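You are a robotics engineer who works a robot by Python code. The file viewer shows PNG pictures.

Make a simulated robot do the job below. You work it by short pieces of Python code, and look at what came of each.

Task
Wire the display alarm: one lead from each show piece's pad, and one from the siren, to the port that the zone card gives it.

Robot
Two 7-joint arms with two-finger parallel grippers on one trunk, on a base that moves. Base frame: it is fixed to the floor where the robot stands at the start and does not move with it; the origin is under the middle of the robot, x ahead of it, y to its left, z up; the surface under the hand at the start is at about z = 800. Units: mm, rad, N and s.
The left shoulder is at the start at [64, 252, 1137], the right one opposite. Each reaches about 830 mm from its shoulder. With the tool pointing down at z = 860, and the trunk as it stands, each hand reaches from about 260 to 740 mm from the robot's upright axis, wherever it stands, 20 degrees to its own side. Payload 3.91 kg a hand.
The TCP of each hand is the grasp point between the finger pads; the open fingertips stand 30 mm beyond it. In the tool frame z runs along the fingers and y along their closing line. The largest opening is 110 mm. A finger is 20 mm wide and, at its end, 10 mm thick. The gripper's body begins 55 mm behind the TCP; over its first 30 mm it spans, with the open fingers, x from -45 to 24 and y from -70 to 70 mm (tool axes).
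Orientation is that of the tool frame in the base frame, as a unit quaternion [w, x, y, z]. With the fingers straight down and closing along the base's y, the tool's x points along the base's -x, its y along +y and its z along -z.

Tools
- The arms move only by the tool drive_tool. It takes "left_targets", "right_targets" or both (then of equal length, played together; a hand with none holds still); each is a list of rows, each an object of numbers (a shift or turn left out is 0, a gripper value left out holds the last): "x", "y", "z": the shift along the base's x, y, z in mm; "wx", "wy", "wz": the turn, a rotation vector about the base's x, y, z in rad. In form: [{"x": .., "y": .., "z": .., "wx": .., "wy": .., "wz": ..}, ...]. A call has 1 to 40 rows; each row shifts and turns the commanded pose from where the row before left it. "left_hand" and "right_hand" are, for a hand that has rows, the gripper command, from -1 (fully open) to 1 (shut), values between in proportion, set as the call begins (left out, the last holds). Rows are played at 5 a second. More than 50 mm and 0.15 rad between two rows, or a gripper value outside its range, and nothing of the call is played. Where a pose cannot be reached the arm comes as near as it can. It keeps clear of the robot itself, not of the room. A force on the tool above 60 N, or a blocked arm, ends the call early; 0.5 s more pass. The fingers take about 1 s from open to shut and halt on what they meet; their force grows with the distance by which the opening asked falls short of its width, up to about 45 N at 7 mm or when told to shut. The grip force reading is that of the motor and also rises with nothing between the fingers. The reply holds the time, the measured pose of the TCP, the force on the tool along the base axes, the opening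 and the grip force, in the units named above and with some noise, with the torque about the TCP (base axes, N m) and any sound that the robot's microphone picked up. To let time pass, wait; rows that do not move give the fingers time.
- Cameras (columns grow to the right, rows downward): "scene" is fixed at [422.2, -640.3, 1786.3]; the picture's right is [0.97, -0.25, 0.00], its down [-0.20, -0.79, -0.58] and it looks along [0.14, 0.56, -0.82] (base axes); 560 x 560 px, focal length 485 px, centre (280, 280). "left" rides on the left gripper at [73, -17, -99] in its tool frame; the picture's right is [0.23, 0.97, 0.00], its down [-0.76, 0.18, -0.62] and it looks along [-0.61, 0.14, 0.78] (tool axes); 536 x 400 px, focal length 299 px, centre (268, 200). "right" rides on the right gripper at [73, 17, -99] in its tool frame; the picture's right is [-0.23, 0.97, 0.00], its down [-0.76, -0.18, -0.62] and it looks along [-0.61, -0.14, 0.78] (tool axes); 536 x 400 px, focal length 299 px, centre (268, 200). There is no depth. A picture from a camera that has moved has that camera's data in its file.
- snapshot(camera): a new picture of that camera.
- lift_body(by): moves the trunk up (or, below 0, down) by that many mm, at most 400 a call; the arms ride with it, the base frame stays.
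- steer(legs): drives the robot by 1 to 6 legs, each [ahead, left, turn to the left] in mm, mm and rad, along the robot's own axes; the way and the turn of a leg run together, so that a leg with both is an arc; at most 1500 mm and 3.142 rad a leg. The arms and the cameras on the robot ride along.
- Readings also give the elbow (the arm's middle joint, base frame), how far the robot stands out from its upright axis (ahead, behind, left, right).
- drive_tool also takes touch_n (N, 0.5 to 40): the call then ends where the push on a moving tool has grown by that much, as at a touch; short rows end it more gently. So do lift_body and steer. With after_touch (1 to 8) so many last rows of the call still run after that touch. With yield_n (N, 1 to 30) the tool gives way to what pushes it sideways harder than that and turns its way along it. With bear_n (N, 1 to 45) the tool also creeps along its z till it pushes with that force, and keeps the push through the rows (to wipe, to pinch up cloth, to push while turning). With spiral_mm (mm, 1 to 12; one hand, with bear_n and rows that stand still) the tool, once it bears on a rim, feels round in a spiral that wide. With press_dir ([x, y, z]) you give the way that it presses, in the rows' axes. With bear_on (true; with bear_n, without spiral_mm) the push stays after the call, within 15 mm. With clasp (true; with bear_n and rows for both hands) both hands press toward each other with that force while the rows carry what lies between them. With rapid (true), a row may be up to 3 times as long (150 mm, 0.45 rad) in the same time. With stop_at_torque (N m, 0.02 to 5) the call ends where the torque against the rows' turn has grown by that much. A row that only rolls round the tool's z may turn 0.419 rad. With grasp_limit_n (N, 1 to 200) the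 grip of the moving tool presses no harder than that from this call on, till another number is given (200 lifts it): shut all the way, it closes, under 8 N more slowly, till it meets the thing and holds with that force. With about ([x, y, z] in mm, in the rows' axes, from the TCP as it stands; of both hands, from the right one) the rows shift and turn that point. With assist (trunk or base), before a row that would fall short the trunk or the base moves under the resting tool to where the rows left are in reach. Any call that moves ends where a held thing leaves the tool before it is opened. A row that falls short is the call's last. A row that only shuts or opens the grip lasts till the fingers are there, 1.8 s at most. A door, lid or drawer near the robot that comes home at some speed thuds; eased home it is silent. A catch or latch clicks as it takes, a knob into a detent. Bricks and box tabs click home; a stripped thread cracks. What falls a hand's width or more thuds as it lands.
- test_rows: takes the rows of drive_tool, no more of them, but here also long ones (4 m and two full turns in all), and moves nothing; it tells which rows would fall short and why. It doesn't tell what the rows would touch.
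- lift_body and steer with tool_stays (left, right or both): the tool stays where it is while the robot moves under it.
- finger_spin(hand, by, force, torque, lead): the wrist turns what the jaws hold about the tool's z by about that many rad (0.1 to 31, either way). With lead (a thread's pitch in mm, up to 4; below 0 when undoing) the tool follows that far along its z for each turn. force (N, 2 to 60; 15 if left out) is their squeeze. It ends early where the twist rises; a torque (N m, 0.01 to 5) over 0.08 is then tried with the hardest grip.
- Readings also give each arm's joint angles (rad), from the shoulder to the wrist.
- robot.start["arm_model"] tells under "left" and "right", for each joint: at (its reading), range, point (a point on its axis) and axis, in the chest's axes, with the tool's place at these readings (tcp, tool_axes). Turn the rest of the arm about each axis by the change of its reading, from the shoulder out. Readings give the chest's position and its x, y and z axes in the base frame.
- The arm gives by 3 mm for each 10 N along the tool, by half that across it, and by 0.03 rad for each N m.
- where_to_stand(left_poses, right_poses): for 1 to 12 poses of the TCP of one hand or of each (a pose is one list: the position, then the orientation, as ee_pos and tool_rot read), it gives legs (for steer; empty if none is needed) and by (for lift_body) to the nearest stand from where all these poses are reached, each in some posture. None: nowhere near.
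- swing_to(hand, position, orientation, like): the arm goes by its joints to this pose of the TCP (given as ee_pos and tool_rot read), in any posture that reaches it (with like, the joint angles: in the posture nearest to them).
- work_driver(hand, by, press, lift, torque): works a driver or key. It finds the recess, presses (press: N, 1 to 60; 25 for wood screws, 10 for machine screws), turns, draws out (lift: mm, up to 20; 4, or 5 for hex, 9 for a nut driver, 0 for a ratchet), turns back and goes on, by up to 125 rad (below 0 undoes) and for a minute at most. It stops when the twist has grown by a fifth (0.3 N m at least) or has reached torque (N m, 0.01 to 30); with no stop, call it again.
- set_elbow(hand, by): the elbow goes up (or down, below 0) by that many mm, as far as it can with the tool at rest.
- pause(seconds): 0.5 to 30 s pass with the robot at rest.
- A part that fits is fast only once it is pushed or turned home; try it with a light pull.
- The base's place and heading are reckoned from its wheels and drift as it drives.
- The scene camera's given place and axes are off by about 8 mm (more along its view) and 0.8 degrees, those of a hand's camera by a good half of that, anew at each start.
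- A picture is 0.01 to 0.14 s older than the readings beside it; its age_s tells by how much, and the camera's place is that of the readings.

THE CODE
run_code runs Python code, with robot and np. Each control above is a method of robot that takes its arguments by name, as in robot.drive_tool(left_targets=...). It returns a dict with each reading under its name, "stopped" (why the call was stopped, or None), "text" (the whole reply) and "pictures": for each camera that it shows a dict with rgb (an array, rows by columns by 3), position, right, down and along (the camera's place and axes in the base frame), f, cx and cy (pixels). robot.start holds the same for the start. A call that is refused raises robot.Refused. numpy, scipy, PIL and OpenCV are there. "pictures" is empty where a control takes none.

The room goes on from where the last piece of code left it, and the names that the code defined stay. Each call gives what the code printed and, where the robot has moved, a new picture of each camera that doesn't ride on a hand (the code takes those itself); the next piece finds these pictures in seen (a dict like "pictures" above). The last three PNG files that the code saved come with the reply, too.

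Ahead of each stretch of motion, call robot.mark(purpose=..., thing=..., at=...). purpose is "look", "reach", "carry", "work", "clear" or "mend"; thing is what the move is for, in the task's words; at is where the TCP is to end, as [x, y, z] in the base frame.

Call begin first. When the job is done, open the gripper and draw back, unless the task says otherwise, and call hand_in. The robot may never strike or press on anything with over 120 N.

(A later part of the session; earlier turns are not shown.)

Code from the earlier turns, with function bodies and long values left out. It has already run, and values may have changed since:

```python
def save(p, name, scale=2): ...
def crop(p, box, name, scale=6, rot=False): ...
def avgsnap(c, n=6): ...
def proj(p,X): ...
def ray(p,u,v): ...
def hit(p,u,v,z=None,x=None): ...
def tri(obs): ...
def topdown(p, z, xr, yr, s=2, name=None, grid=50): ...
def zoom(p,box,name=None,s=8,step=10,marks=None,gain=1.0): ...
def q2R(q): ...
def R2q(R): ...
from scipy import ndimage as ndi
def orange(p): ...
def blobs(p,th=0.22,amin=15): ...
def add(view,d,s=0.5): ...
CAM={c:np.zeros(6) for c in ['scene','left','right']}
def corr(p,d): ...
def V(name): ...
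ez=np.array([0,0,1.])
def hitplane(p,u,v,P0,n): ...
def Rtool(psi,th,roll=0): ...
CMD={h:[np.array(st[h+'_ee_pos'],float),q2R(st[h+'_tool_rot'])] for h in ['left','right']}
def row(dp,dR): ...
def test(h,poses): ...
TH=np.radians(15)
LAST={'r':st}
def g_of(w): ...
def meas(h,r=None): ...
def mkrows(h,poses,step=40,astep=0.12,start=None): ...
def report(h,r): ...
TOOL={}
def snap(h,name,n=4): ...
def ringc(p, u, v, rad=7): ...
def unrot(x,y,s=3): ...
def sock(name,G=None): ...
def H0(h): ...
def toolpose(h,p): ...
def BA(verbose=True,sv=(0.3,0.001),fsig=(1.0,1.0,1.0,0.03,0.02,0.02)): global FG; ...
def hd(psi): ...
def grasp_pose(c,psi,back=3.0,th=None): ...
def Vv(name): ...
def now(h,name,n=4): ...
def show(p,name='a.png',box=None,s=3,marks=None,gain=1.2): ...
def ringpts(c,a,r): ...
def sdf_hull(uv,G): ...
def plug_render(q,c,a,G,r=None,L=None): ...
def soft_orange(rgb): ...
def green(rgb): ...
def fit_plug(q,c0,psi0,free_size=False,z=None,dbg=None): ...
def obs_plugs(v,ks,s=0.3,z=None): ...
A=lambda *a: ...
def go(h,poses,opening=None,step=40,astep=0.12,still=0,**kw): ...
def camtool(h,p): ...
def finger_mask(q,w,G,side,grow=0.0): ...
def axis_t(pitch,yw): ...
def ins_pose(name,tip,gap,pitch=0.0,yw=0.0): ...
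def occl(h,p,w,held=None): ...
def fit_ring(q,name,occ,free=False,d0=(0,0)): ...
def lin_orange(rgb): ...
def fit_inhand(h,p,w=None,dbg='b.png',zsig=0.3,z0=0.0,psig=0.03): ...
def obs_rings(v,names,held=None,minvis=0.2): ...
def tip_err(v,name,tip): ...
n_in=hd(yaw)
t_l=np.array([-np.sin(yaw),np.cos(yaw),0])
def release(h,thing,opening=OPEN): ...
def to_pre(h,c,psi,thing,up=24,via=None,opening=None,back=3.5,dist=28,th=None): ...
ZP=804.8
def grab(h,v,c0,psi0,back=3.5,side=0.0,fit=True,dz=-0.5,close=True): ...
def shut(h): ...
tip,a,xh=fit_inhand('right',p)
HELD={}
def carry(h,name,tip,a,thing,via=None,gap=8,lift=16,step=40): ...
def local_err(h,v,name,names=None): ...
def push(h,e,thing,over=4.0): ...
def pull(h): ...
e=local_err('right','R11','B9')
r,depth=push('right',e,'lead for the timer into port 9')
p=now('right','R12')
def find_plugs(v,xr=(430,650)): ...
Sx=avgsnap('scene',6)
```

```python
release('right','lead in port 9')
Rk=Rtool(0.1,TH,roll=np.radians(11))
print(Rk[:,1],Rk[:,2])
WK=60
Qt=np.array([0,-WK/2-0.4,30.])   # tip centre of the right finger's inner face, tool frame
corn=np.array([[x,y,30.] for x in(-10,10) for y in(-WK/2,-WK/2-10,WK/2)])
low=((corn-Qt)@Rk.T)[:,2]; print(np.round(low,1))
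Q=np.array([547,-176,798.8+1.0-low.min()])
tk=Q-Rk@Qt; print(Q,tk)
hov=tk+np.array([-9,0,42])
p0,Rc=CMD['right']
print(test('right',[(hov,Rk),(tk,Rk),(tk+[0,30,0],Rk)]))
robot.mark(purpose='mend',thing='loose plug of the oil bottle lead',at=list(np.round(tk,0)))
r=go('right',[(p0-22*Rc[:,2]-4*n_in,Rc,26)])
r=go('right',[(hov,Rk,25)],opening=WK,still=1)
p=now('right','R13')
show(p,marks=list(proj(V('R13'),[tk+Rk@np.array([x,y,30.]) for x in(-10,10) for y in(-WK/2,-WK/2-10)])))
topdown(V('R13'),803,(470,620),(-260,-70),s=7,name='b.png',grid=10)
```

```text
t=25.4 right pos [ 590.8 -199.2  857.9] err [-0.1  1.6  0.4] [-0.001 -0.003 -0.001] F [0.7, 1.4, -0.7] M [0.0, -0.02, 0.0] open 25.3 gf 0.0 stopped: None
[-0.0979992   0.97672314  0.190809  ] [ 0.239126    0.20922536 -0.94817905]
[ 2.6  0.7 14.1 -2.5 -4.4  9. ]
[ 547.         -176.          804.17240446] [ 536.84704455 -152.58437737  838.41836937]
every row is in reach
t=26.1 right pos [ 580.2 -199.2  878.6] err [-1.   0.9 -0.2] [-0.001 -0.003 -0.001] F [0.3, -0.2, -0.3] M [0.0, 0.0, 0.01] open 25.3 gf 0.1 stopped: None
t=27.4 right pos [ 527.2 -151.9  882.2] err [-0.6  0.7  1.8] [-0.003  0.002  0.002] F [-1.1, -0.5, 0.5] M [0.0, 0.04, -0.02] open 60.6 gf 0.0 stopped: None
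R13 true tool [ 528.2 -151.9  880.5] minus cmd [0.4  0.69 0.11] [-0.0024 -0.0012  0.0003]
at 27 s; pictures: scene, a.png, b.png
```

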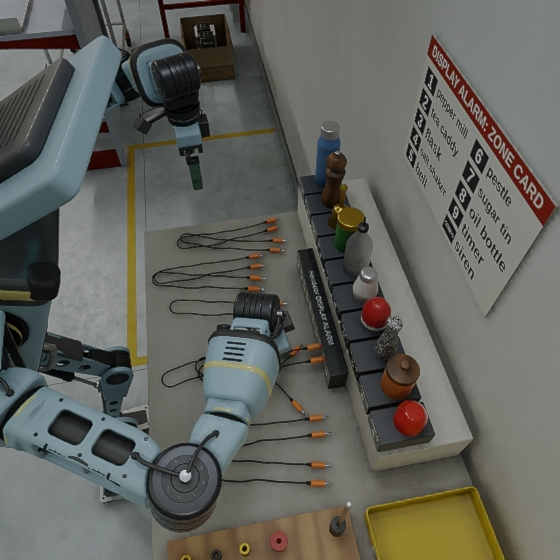

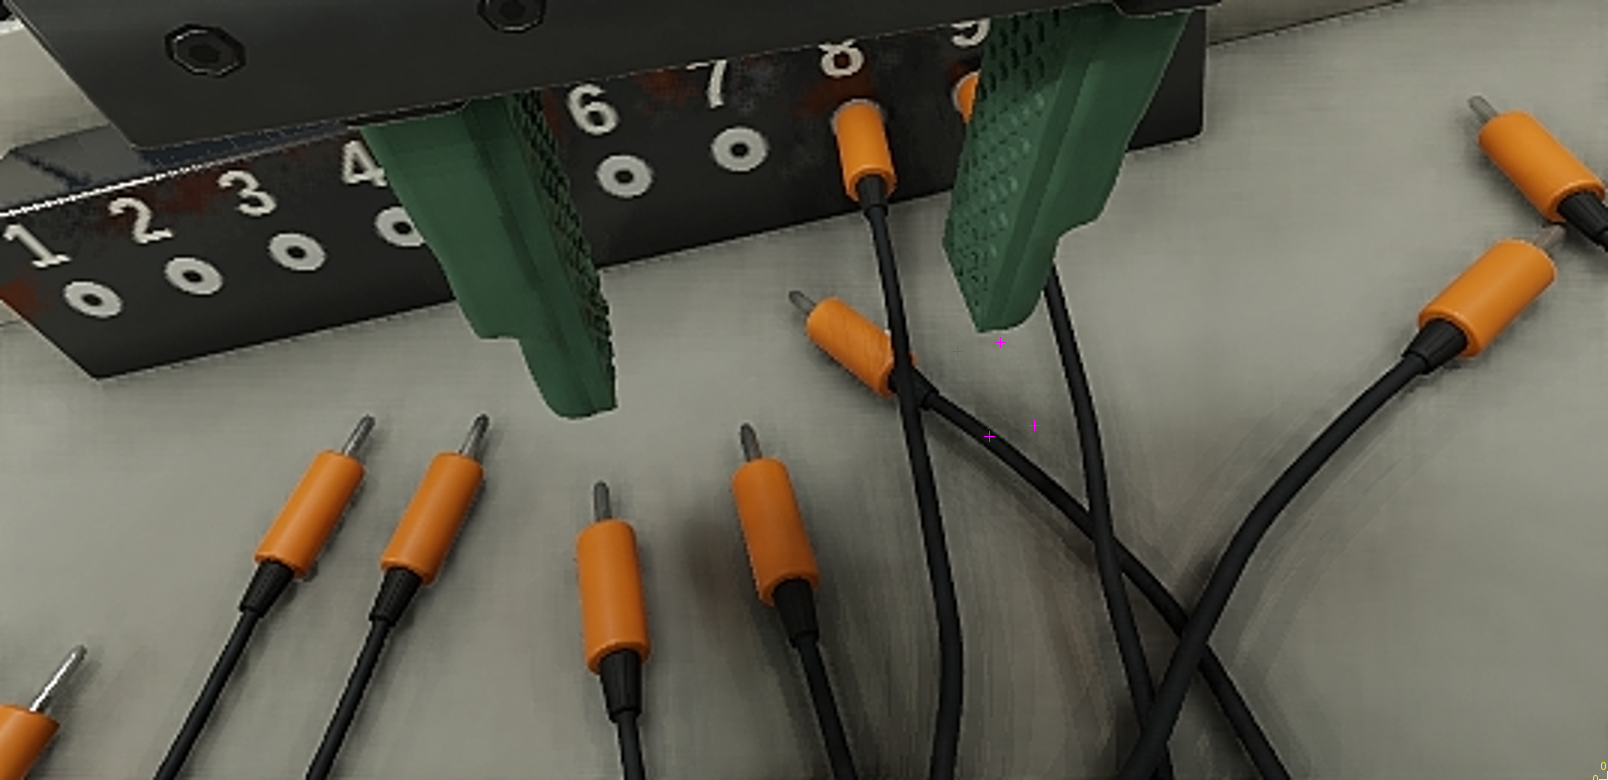

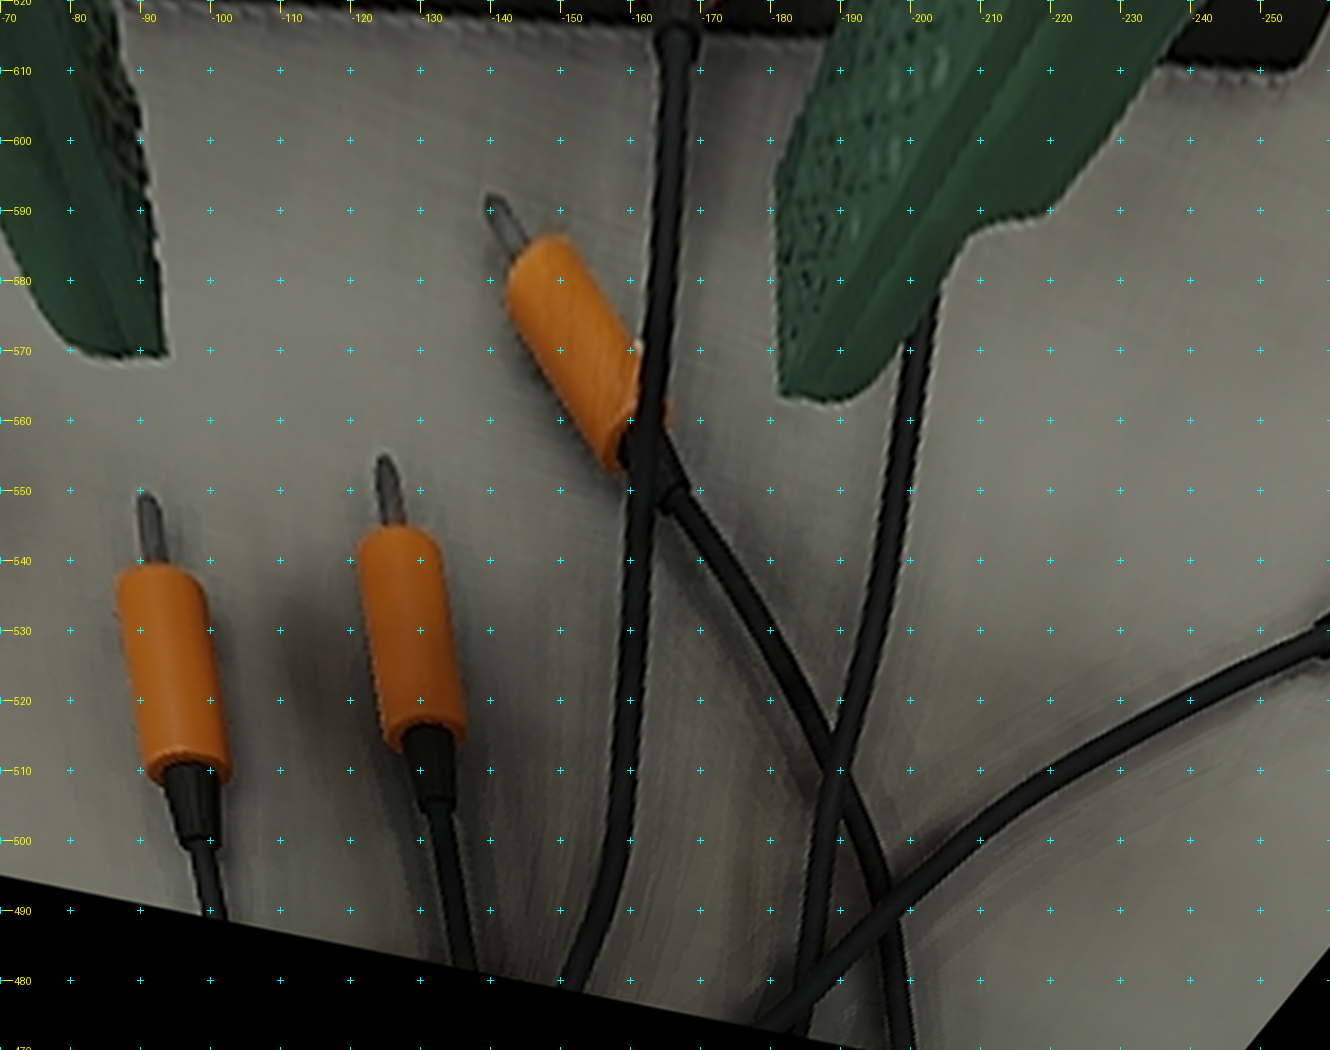

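```python
tk2=tk+np.array([5,-1,-0.3])
r=go('right',[(tk2+[-1,0,4],Rk,14),(tk2,Rk,4),(tk2+[-2,31,0],Rk,6)],still=1)
p=now('right','R14')
show(p)
topdown(V('R14'),ZP,(500,620),(-220,-70),s=7,name='b.png',grid=10)
```

```text
t=29.8 right pos [ 539.3 -123.2  838.6] err [-0.5 -0.6  0.5] [-0.005 -0.     0.002] F [0.6, -0.9, 0.1] M [-0.08, 0.0, 0.0] open 60.7 gf 0.1 stopped: None
R14 true tool [ 540.  -122.8  837.4] minus cmd [ 0.2  -0.25 -0.69] [-0.0035 -0.0023 -0.0012]
at 30 s; pictures: scene, a.png, b.png
```

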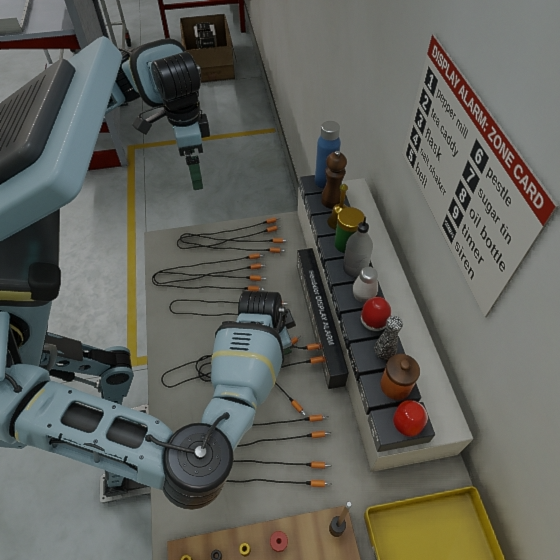

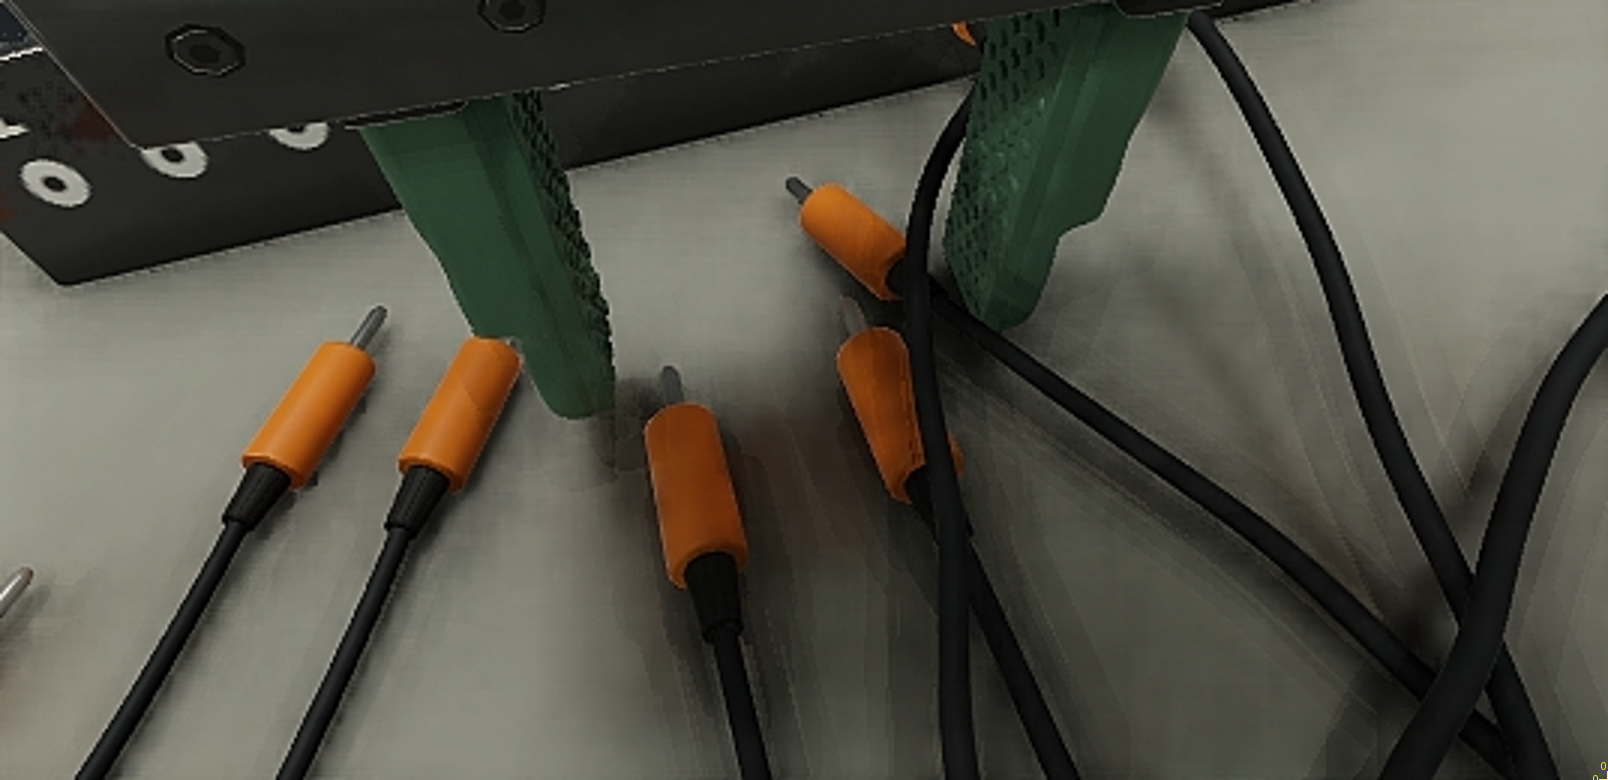

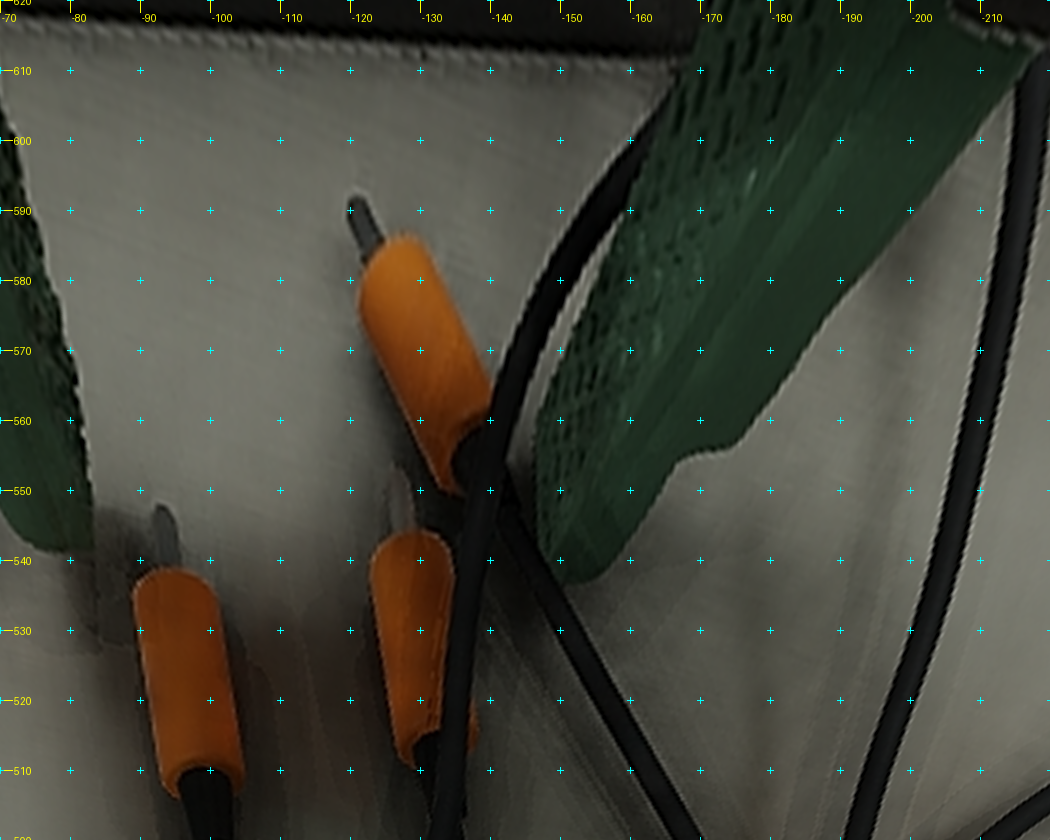

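```python
p0,Rc=CMD['right']
c13=np.array([567.5,-131,ZP]); tp,R=grasp_pose(c13,0.45,back=-1); pre=tp-30*R[:,2]
robot.mark(purpose='reach',thing='loose plug of the oil bottle lead',at=list(np.round(tp,0)))
r=go('right',[(p0+[-4,-8,16],Rc,18),(p0+[-6,-10,38],Rc,24)])
r=go('right',[(pre+[0,0,6],R,20),(pre,R,10)],opening=23,astep=0.1)
p=now('right','R15')
find_plugs('R15')
show(p)
topdown(V('R15'),ZP,(490,620),(-220,-70),s=7,name='b.png',grid=10)
```

```text
t=30.9 right pos [ 533.7 -133.   875.8] err [-0.1 -0.4 -0.3] [-0.003  0.002  0.   ] F [-0.6, -0.4, -0.2] M [0.01, 0.03, 0.02] open 60.3 gf 0.4 stopped: None
t=32.3 right pos [ 555.4 -135.6  858.9] err [ 0.3  1.4 -1. ] [-0.001  0.002 -0.001] F [-0.3, 1.2, 0.6] M [0.02, 0.03, 0.0] open 23.7 gf 0.1 stopped: None
R15 true tool [ 554.1 -136.   859.2] minus cmd [-1.06  1.   -0.69] [-0.0003  0.002  -0.0018]
  [559.1 -20.3 804.8] -0.28 rms 0.14 785
  [549.3 -52.8 804.8] -0.29 rms 0.13 894
  [520.7 -96.5 804.8] 0.16 rms 0.15 1329
  [ 526.  -129.6  804.8] 0.15 rms 0.16 1340
  [ 581.6 -133.8  804.8] 0.72 rms 0.13 660
  [ 636.1 -170.6  804.8] -0.09 rms 0.33 484
  [ 634.7 -207.1  804.8] -0.03 rms 0.46 715
at 32 s; pictures: scene, a.png, b.png
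```

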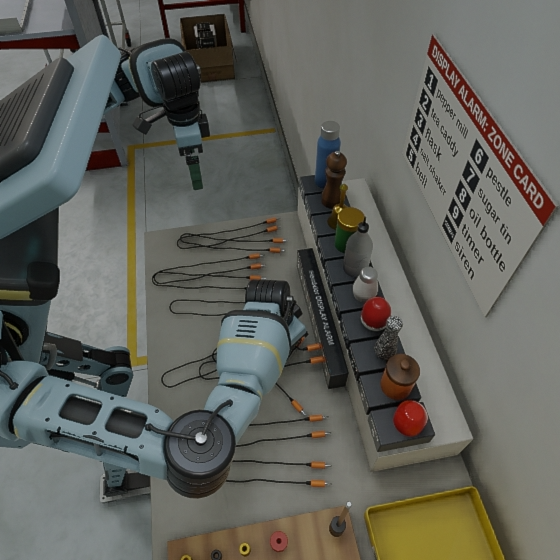

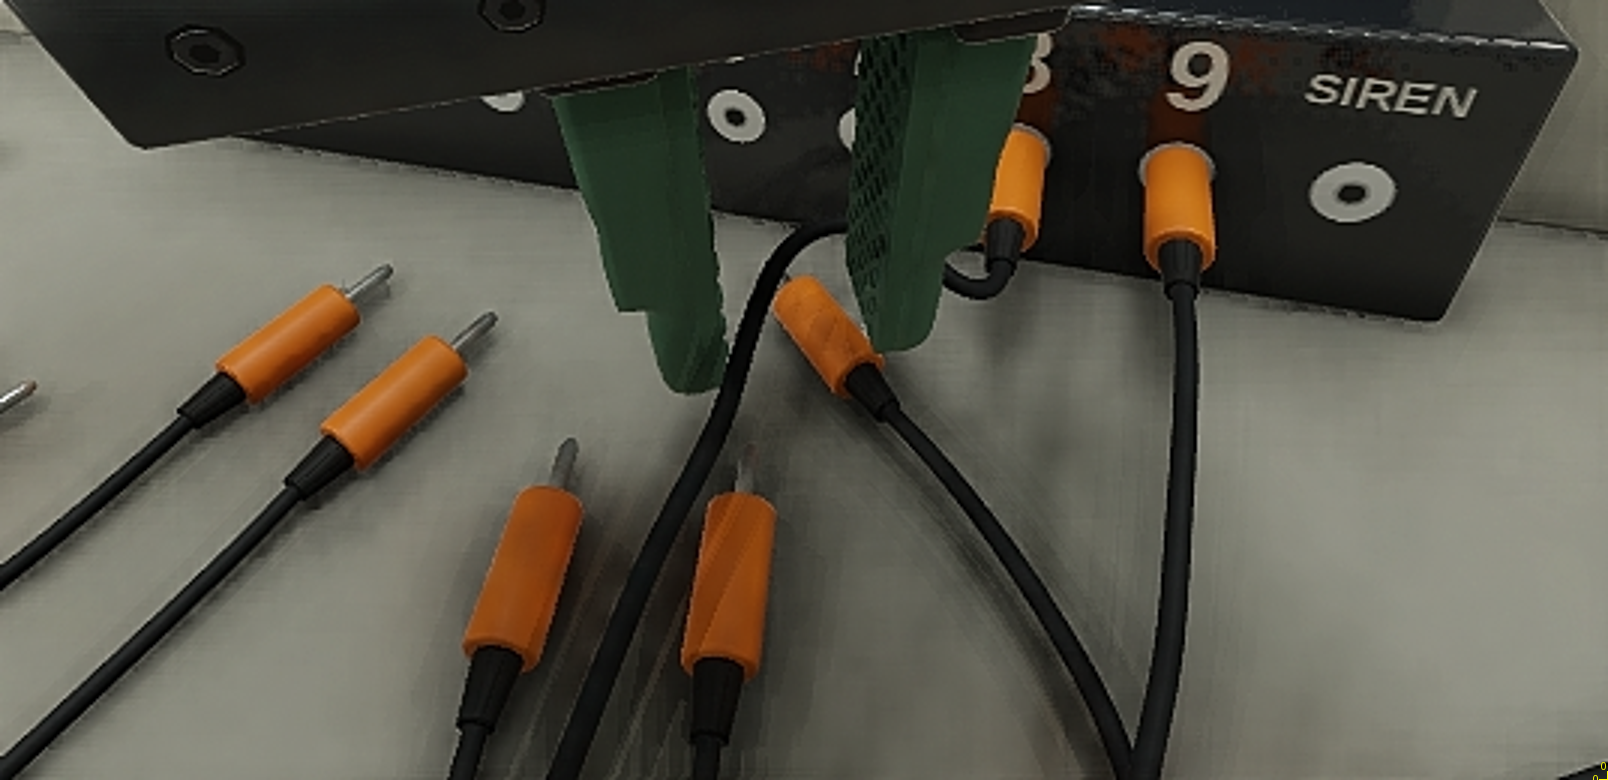

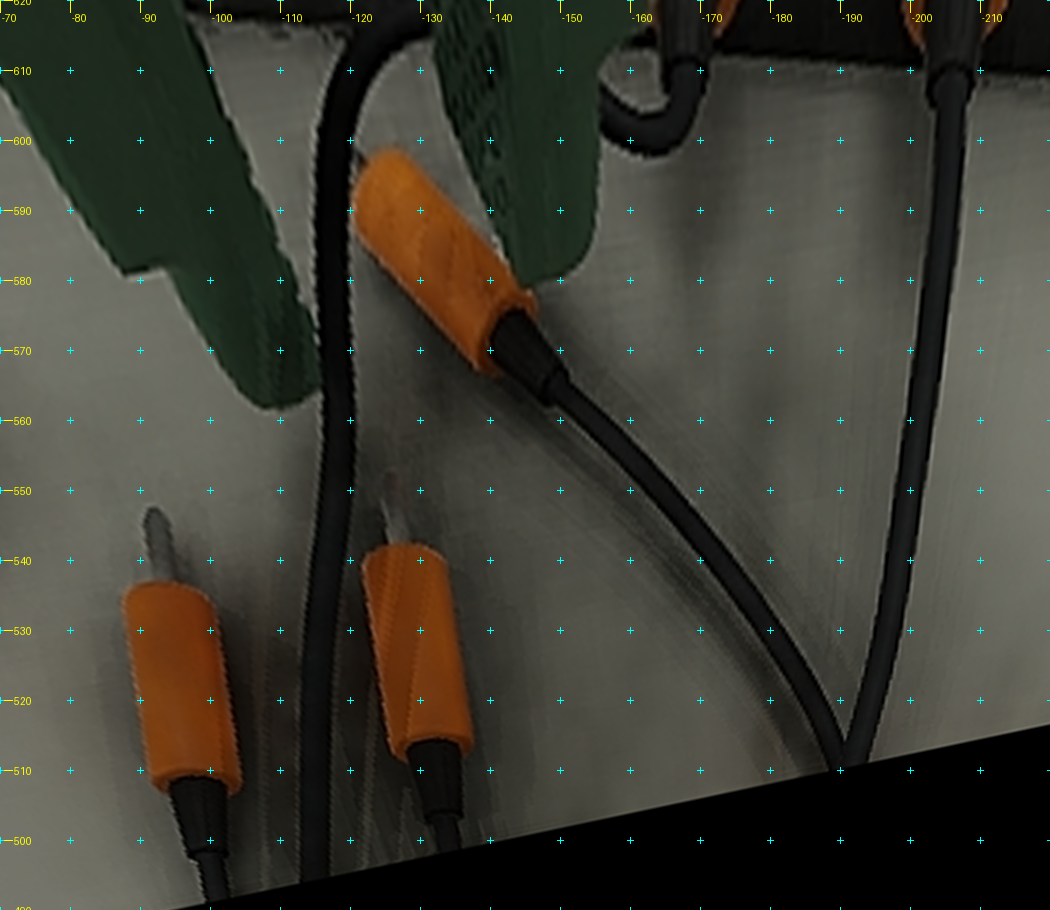

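```python
p0,Rc=CMD['right']
Rb=Rtool(0.1,TH)
robot.mark(purpose='mend',thing='cable of the oil bottle lead',at=[528,-143,859])
r=go('right',[(np.array([528,-143,859.]),Rb,10)],astep=0.12,still=1)
p=now('right','R16')
find_plugs('R16')
show(p)
topdown(V('R16'),ZP,(470,640),(-220,-70),s=6,name='b.png',grid=10)
```

```text
t=33.3 right pos [ 527.9 -143.7  859.9] err [-0.1 -0.7  0.9] [ 0.001 -0.003  0.001] F [0.5, -0.5, 1.0] M [0.02, 0.01, -0.04] open 23.8 gf 0.0 stopped: None
R16 true tool [ 529.1 -142.8  858.5] minus cmd [ 1.08  0.17 -0.53] [ 0.0005 -0.0041  0.0015]
  [559.3 -20.9 804.8] -0.28 rms 0.13 942
  [549.5 -53.4 804.8] -0.28 rms 0.12 926
  [521.  -96.6 804.8] 0.17 rms 0.11 1034
  [ 526.3 -129.5  804.8] 0.15 rms 0.44 323
  [ 526.3 -129.5  804.8] 0.15 rms 0.44 211
  [ 575.9 -138.1  804.8] -0.12 rms 0.5 181
  [ 537.4 -278.5  804.8] -1.1 rms 0.14 742
  [ 566.9 -311.7  804.8] -0.16 rms 0.13 666
at 33 s; pictures: scene, a.png, b.png
```

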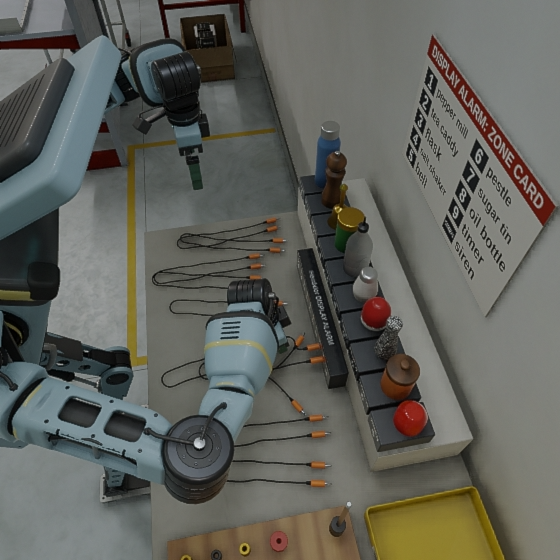

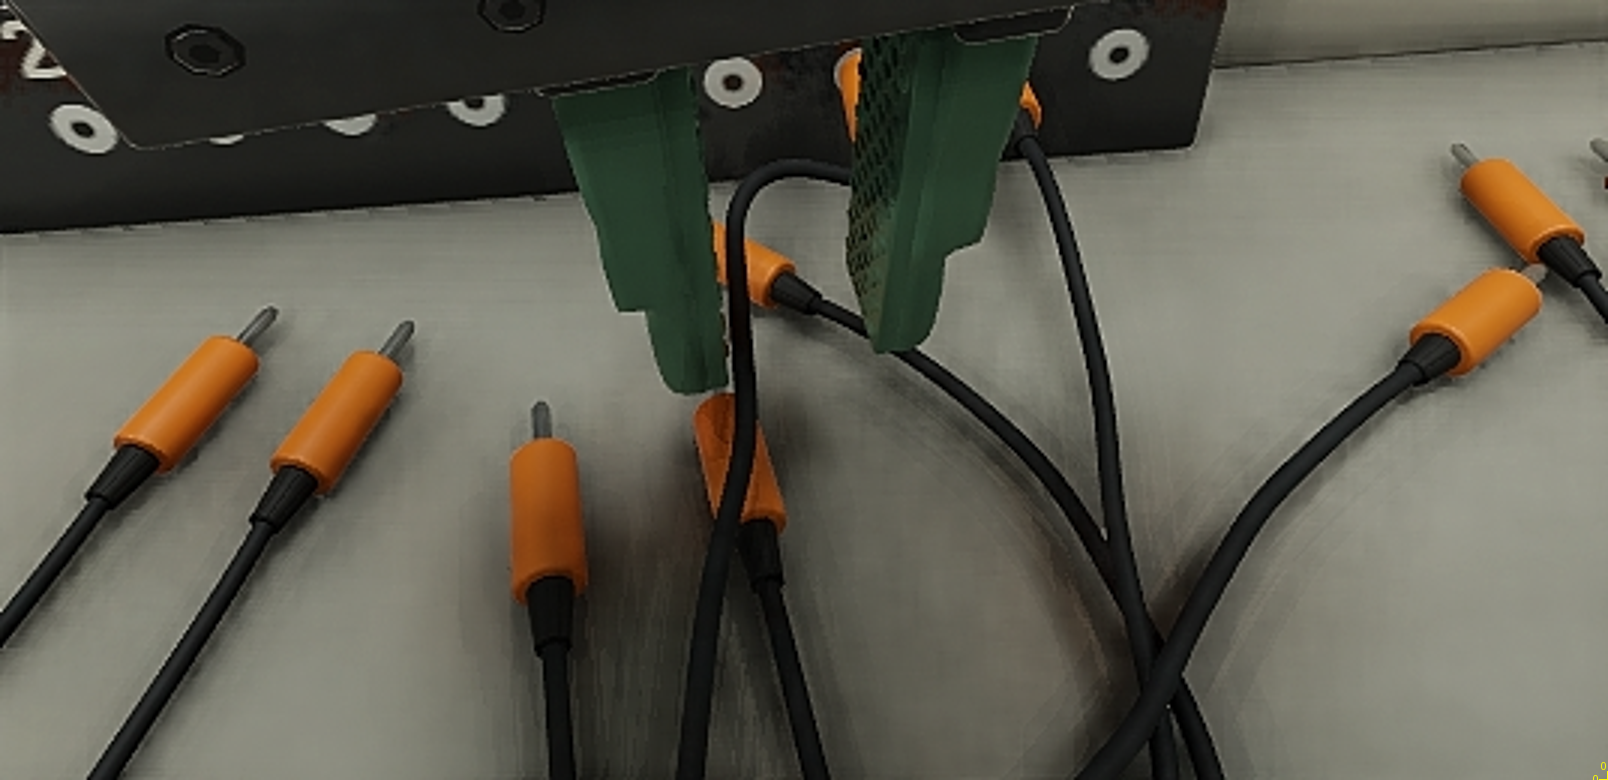

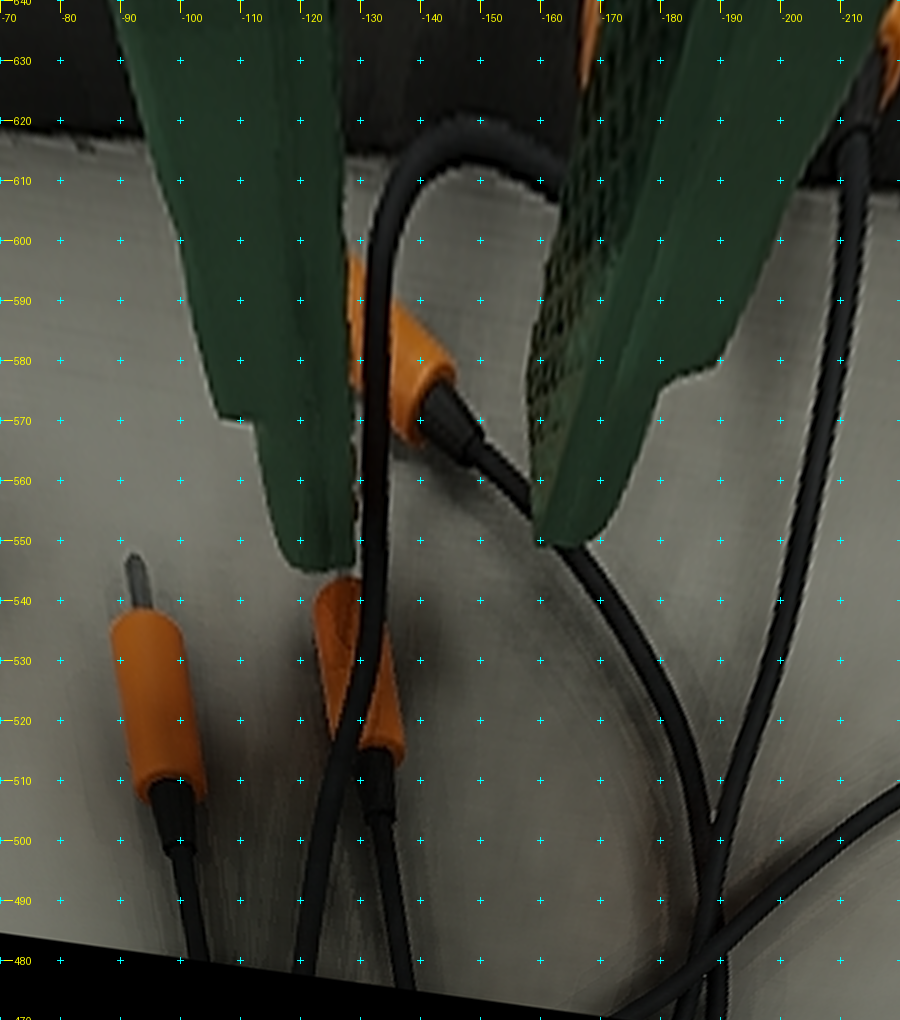

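```python
p0,Rc=CMD['right']
robot.mark(purpose='mend',thing='cable of the oil bottle lead',at=[484,-168,850])
r=go('right',[(p0+[0,3,-6],Rc,8)],opening=0,grasp_limit_n=4,still=4)
p=now('right','R17'); show(p,name='b.png',box=(150,40,400,260),s=4)
```

```text
t=35.1 right pos [ 528.1 -139.3  853.9] err [0.1 0.7 0.9] [-0.001 -0.003  0.001] F [0.3, -0.3, 0.9] M [0.0, 0.01, 0.03] open 3.1 gf 6.5 stopped: None
R17 true tool [ 528.2 -139.4  853.2] minus cmd [0.16 0.63 0.16] [-0.0013 -0.0039  0.0015]
at 35 s; pictures: scene, b.png
```

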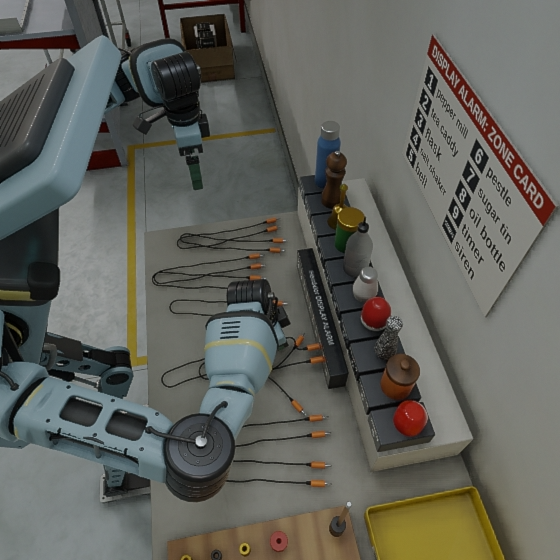

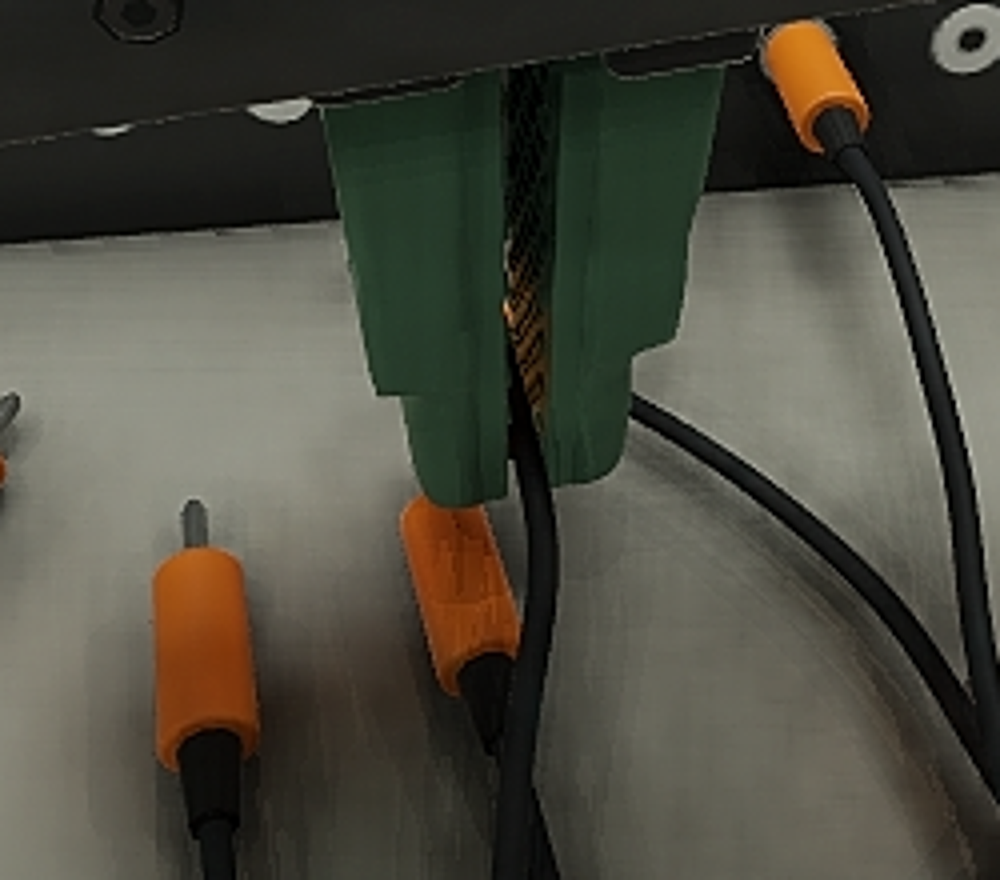

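```python
Rs=Rtool(0.0,TH)
r=go('right',[(np.array([512,-166,850.]),Rs,8),(np.array([488,-171,848.]),Rs,2.5)],touch_n=2)
p=now('right','R18'); show(p)
Sx=avgsnap('scene',6); zoom(Sx,(150,270,350,450),'b.png',s=6,gain=1.4)
```

```text
t=37.9 right pos [ 504.3 -166.1  848.4] err [ 0.1  1.5 -1. ] [-0.005 -0.003  0.005] F [2.3, 0.2, 0.5] M [0.02, -0.01, 0.0] open 3.1 gf 6.0 stopped: stopped in row 9 (right hand): the force on the tool changed by as much as was asked; the commanded pose now lies on the row's line, as far along as the tool got
   >> ["stopped in row 9 (right hand): the force on the tool changed by as much as was asked; the commanded pose now lies on the row's line, as far along as the tool got"]
R18 true tool [ 505.1 -166.6  849. ] minus cmd [ 0.88  1.07 -0.32] [-0.0055 -0.0028  0.0028]
at 38 s; pictures: scene, a.png, b.png
```

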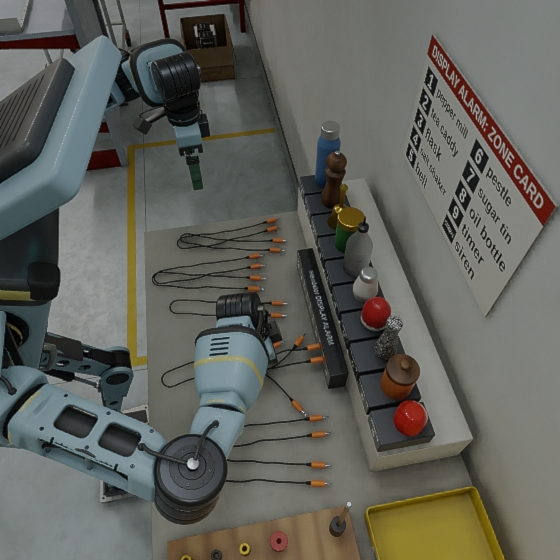

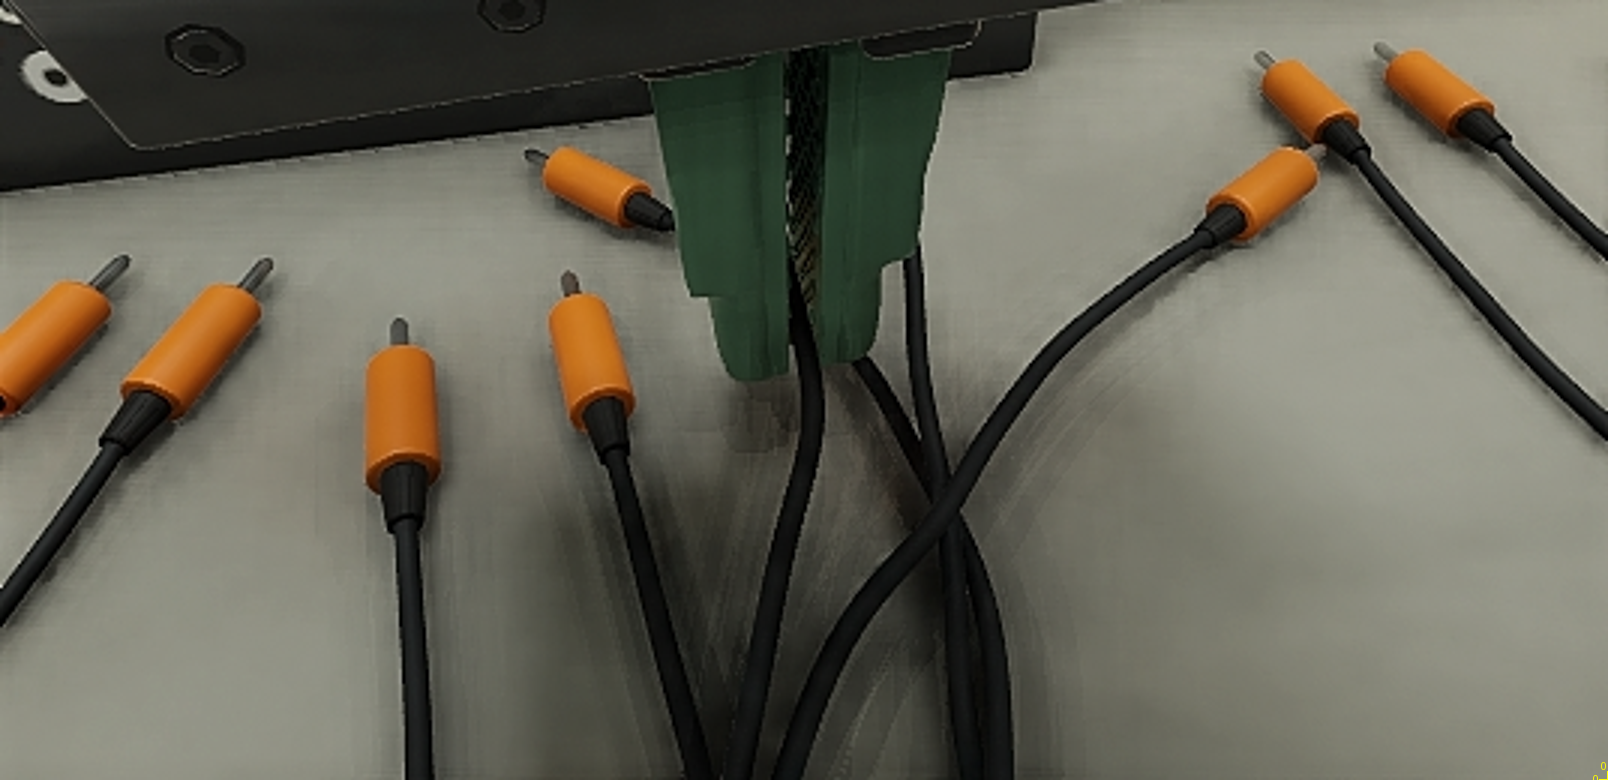

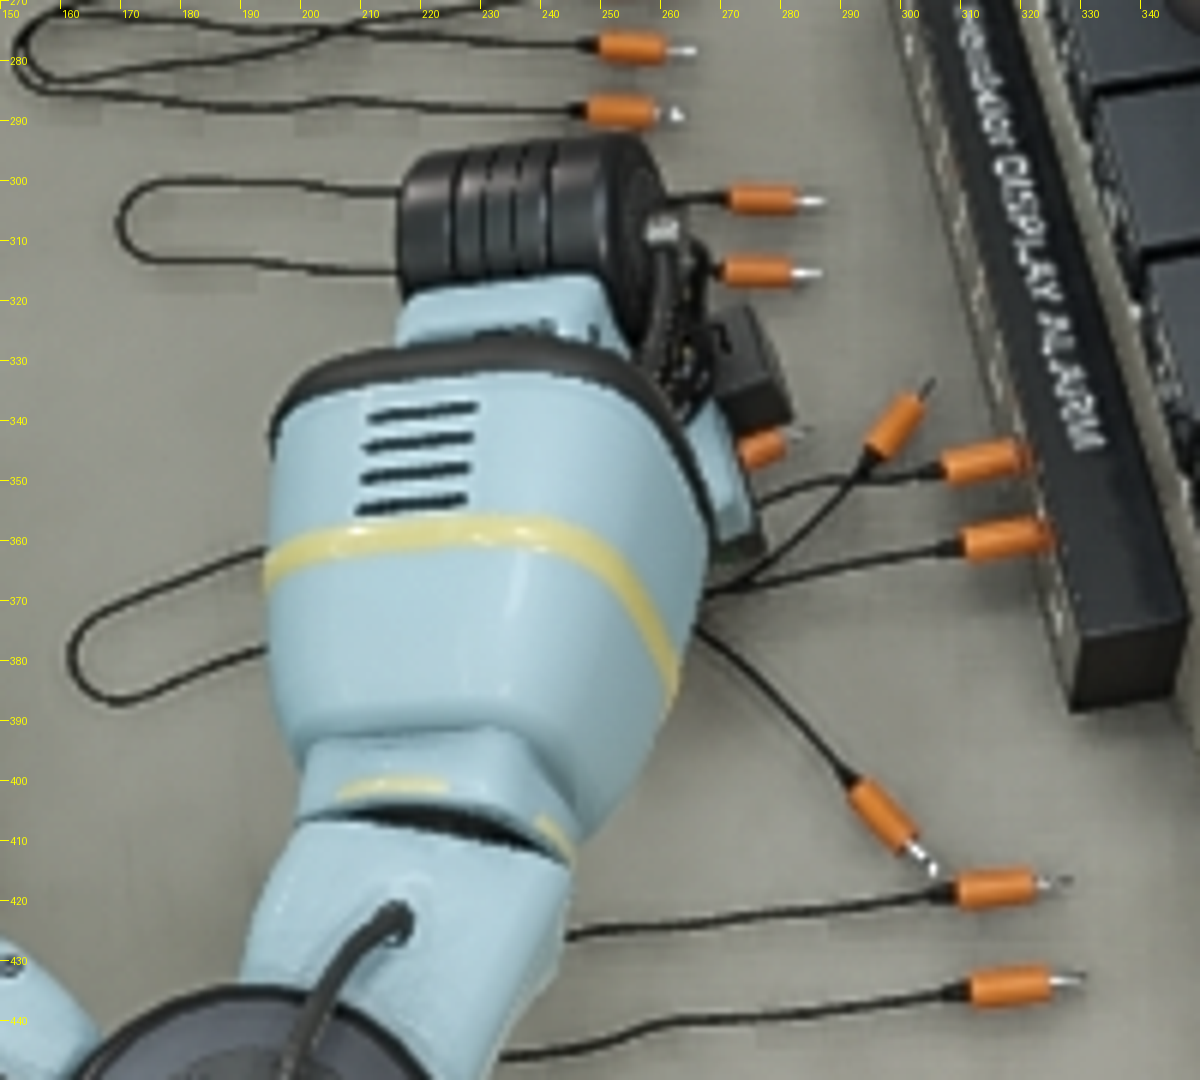

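```python
q=corr(H0('right'),CAM['right'])
for uv in [(299,155),(324,155),(334.5,155.2),(340,175),(345,192)]:
    print(np.round(hit(q,*uv,x=9.85),1))
find_plugs('R18')
p0,Rc=CMD['right']
r=go('right',[(p0+[1,0,0],Rc)],opening=20,grasp_limit_n=200,still=1)
c13=np.array([581.6,-133.8,ZP]); tp,R=grasp_pose(c13,0.72,back=0); tp=tp+3*hd(0.72+np.pi/2); pre=tp-36*R[:,2]
robot.mark(purpose='reach',thing='loose plug of the oil bottle lead',at=list(np.round(tp,0)))
r=go('right',[(p0+[0,0,34],Rc,18),(pre+[-3,3,16],R,25),(pre,R,16)],astep=0.14)
p=now('right','R19')
find_plugs('R19')
show(p)
topdown(V('R19'),ZP,(490,640),(-220,-70),s=7,name='b.png',grid=10)
```

```text
[ 9.8 13.7  6.8]
[ 9.8 24.   2.9]
[ 9.8 28.1  1.2]
[  9.8  27.7 -13.2]
[  9.8  27.5 -23.7]
  [560.5 -19.6 804.8] -0.31 rms 0.07 850
  [551.  -52.6 804.8] -0.28 rms 0.1 932
  [522.1 -96.1 804.8] 0.16 rms 0.1 895
  [ 527.4 -129.8  804.8] 0.15 rms 0.11 749
  [ 583.5 -133.1  804.8] 0.7 rms 0.11 479
  [ 538.5 -279.5  804.8] -1.11 rms 0.14 520
  [ 568.1 -313.1  804.8] -0.16 rms 0.15 420
  [ 563.1 -346.5  804.8] -0.15 rms 0.11 473
t=38.3 right pos [ 505.3 -167.3  848.7] err [ 0.1  0.3 -0.7] [-0.005 -0.001  0.005] F [0.3, 0.3, -0.5] M [0.0, -0.01, 0.01] open 20.1 gf 0.2 stopped: None
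t=40.8 right pos [ 567.4 -140.9  864.7] err [ 0.   1.4 -1. ] [-0.003 -0.005  0.003] F [-0.5, 0.0, -0.5] M [-0.01, 0.01, 0.0] open 20.1 gf 0.0 stopped: None
R19 true tool [ 567.6 -141.6  864.8] minus cmd [ 0.19  0.71 -0.9 ] [-0.0022 -0.0036  0.002 ]
  [599.  216.3 804.8] 1.27 rms 0.4 124
  [539.8  93.7 804.8] 1.3 rms 0.49 106
  [524.2  55.1 804.8] 0.73 rms 0.52 308
  [522.8  43.8 804.8] 1.14 rms 0.62 400
  [559.2 -20.4 804.8] -0.29 rms 0.16 621
  [549.4 -53.  804.8] -0.29 rms 0.16 748
  [521.1 -96.6 804.8] 0.16 rms 0.13 1274
  [ 526.4 -129.3  804.8] 0.12 rms 0.25 1226
  [ 583.6 -133.   804.8] 0.65 rms 0.31 538
  [ 629.2 -162.9  804.8] -0.12 rms 0.42 812
  [ 627.6 -201.1  804.8] -0.11 rms 0.42 1016
at 41 s; pictures: scene, a.png, b.png
```

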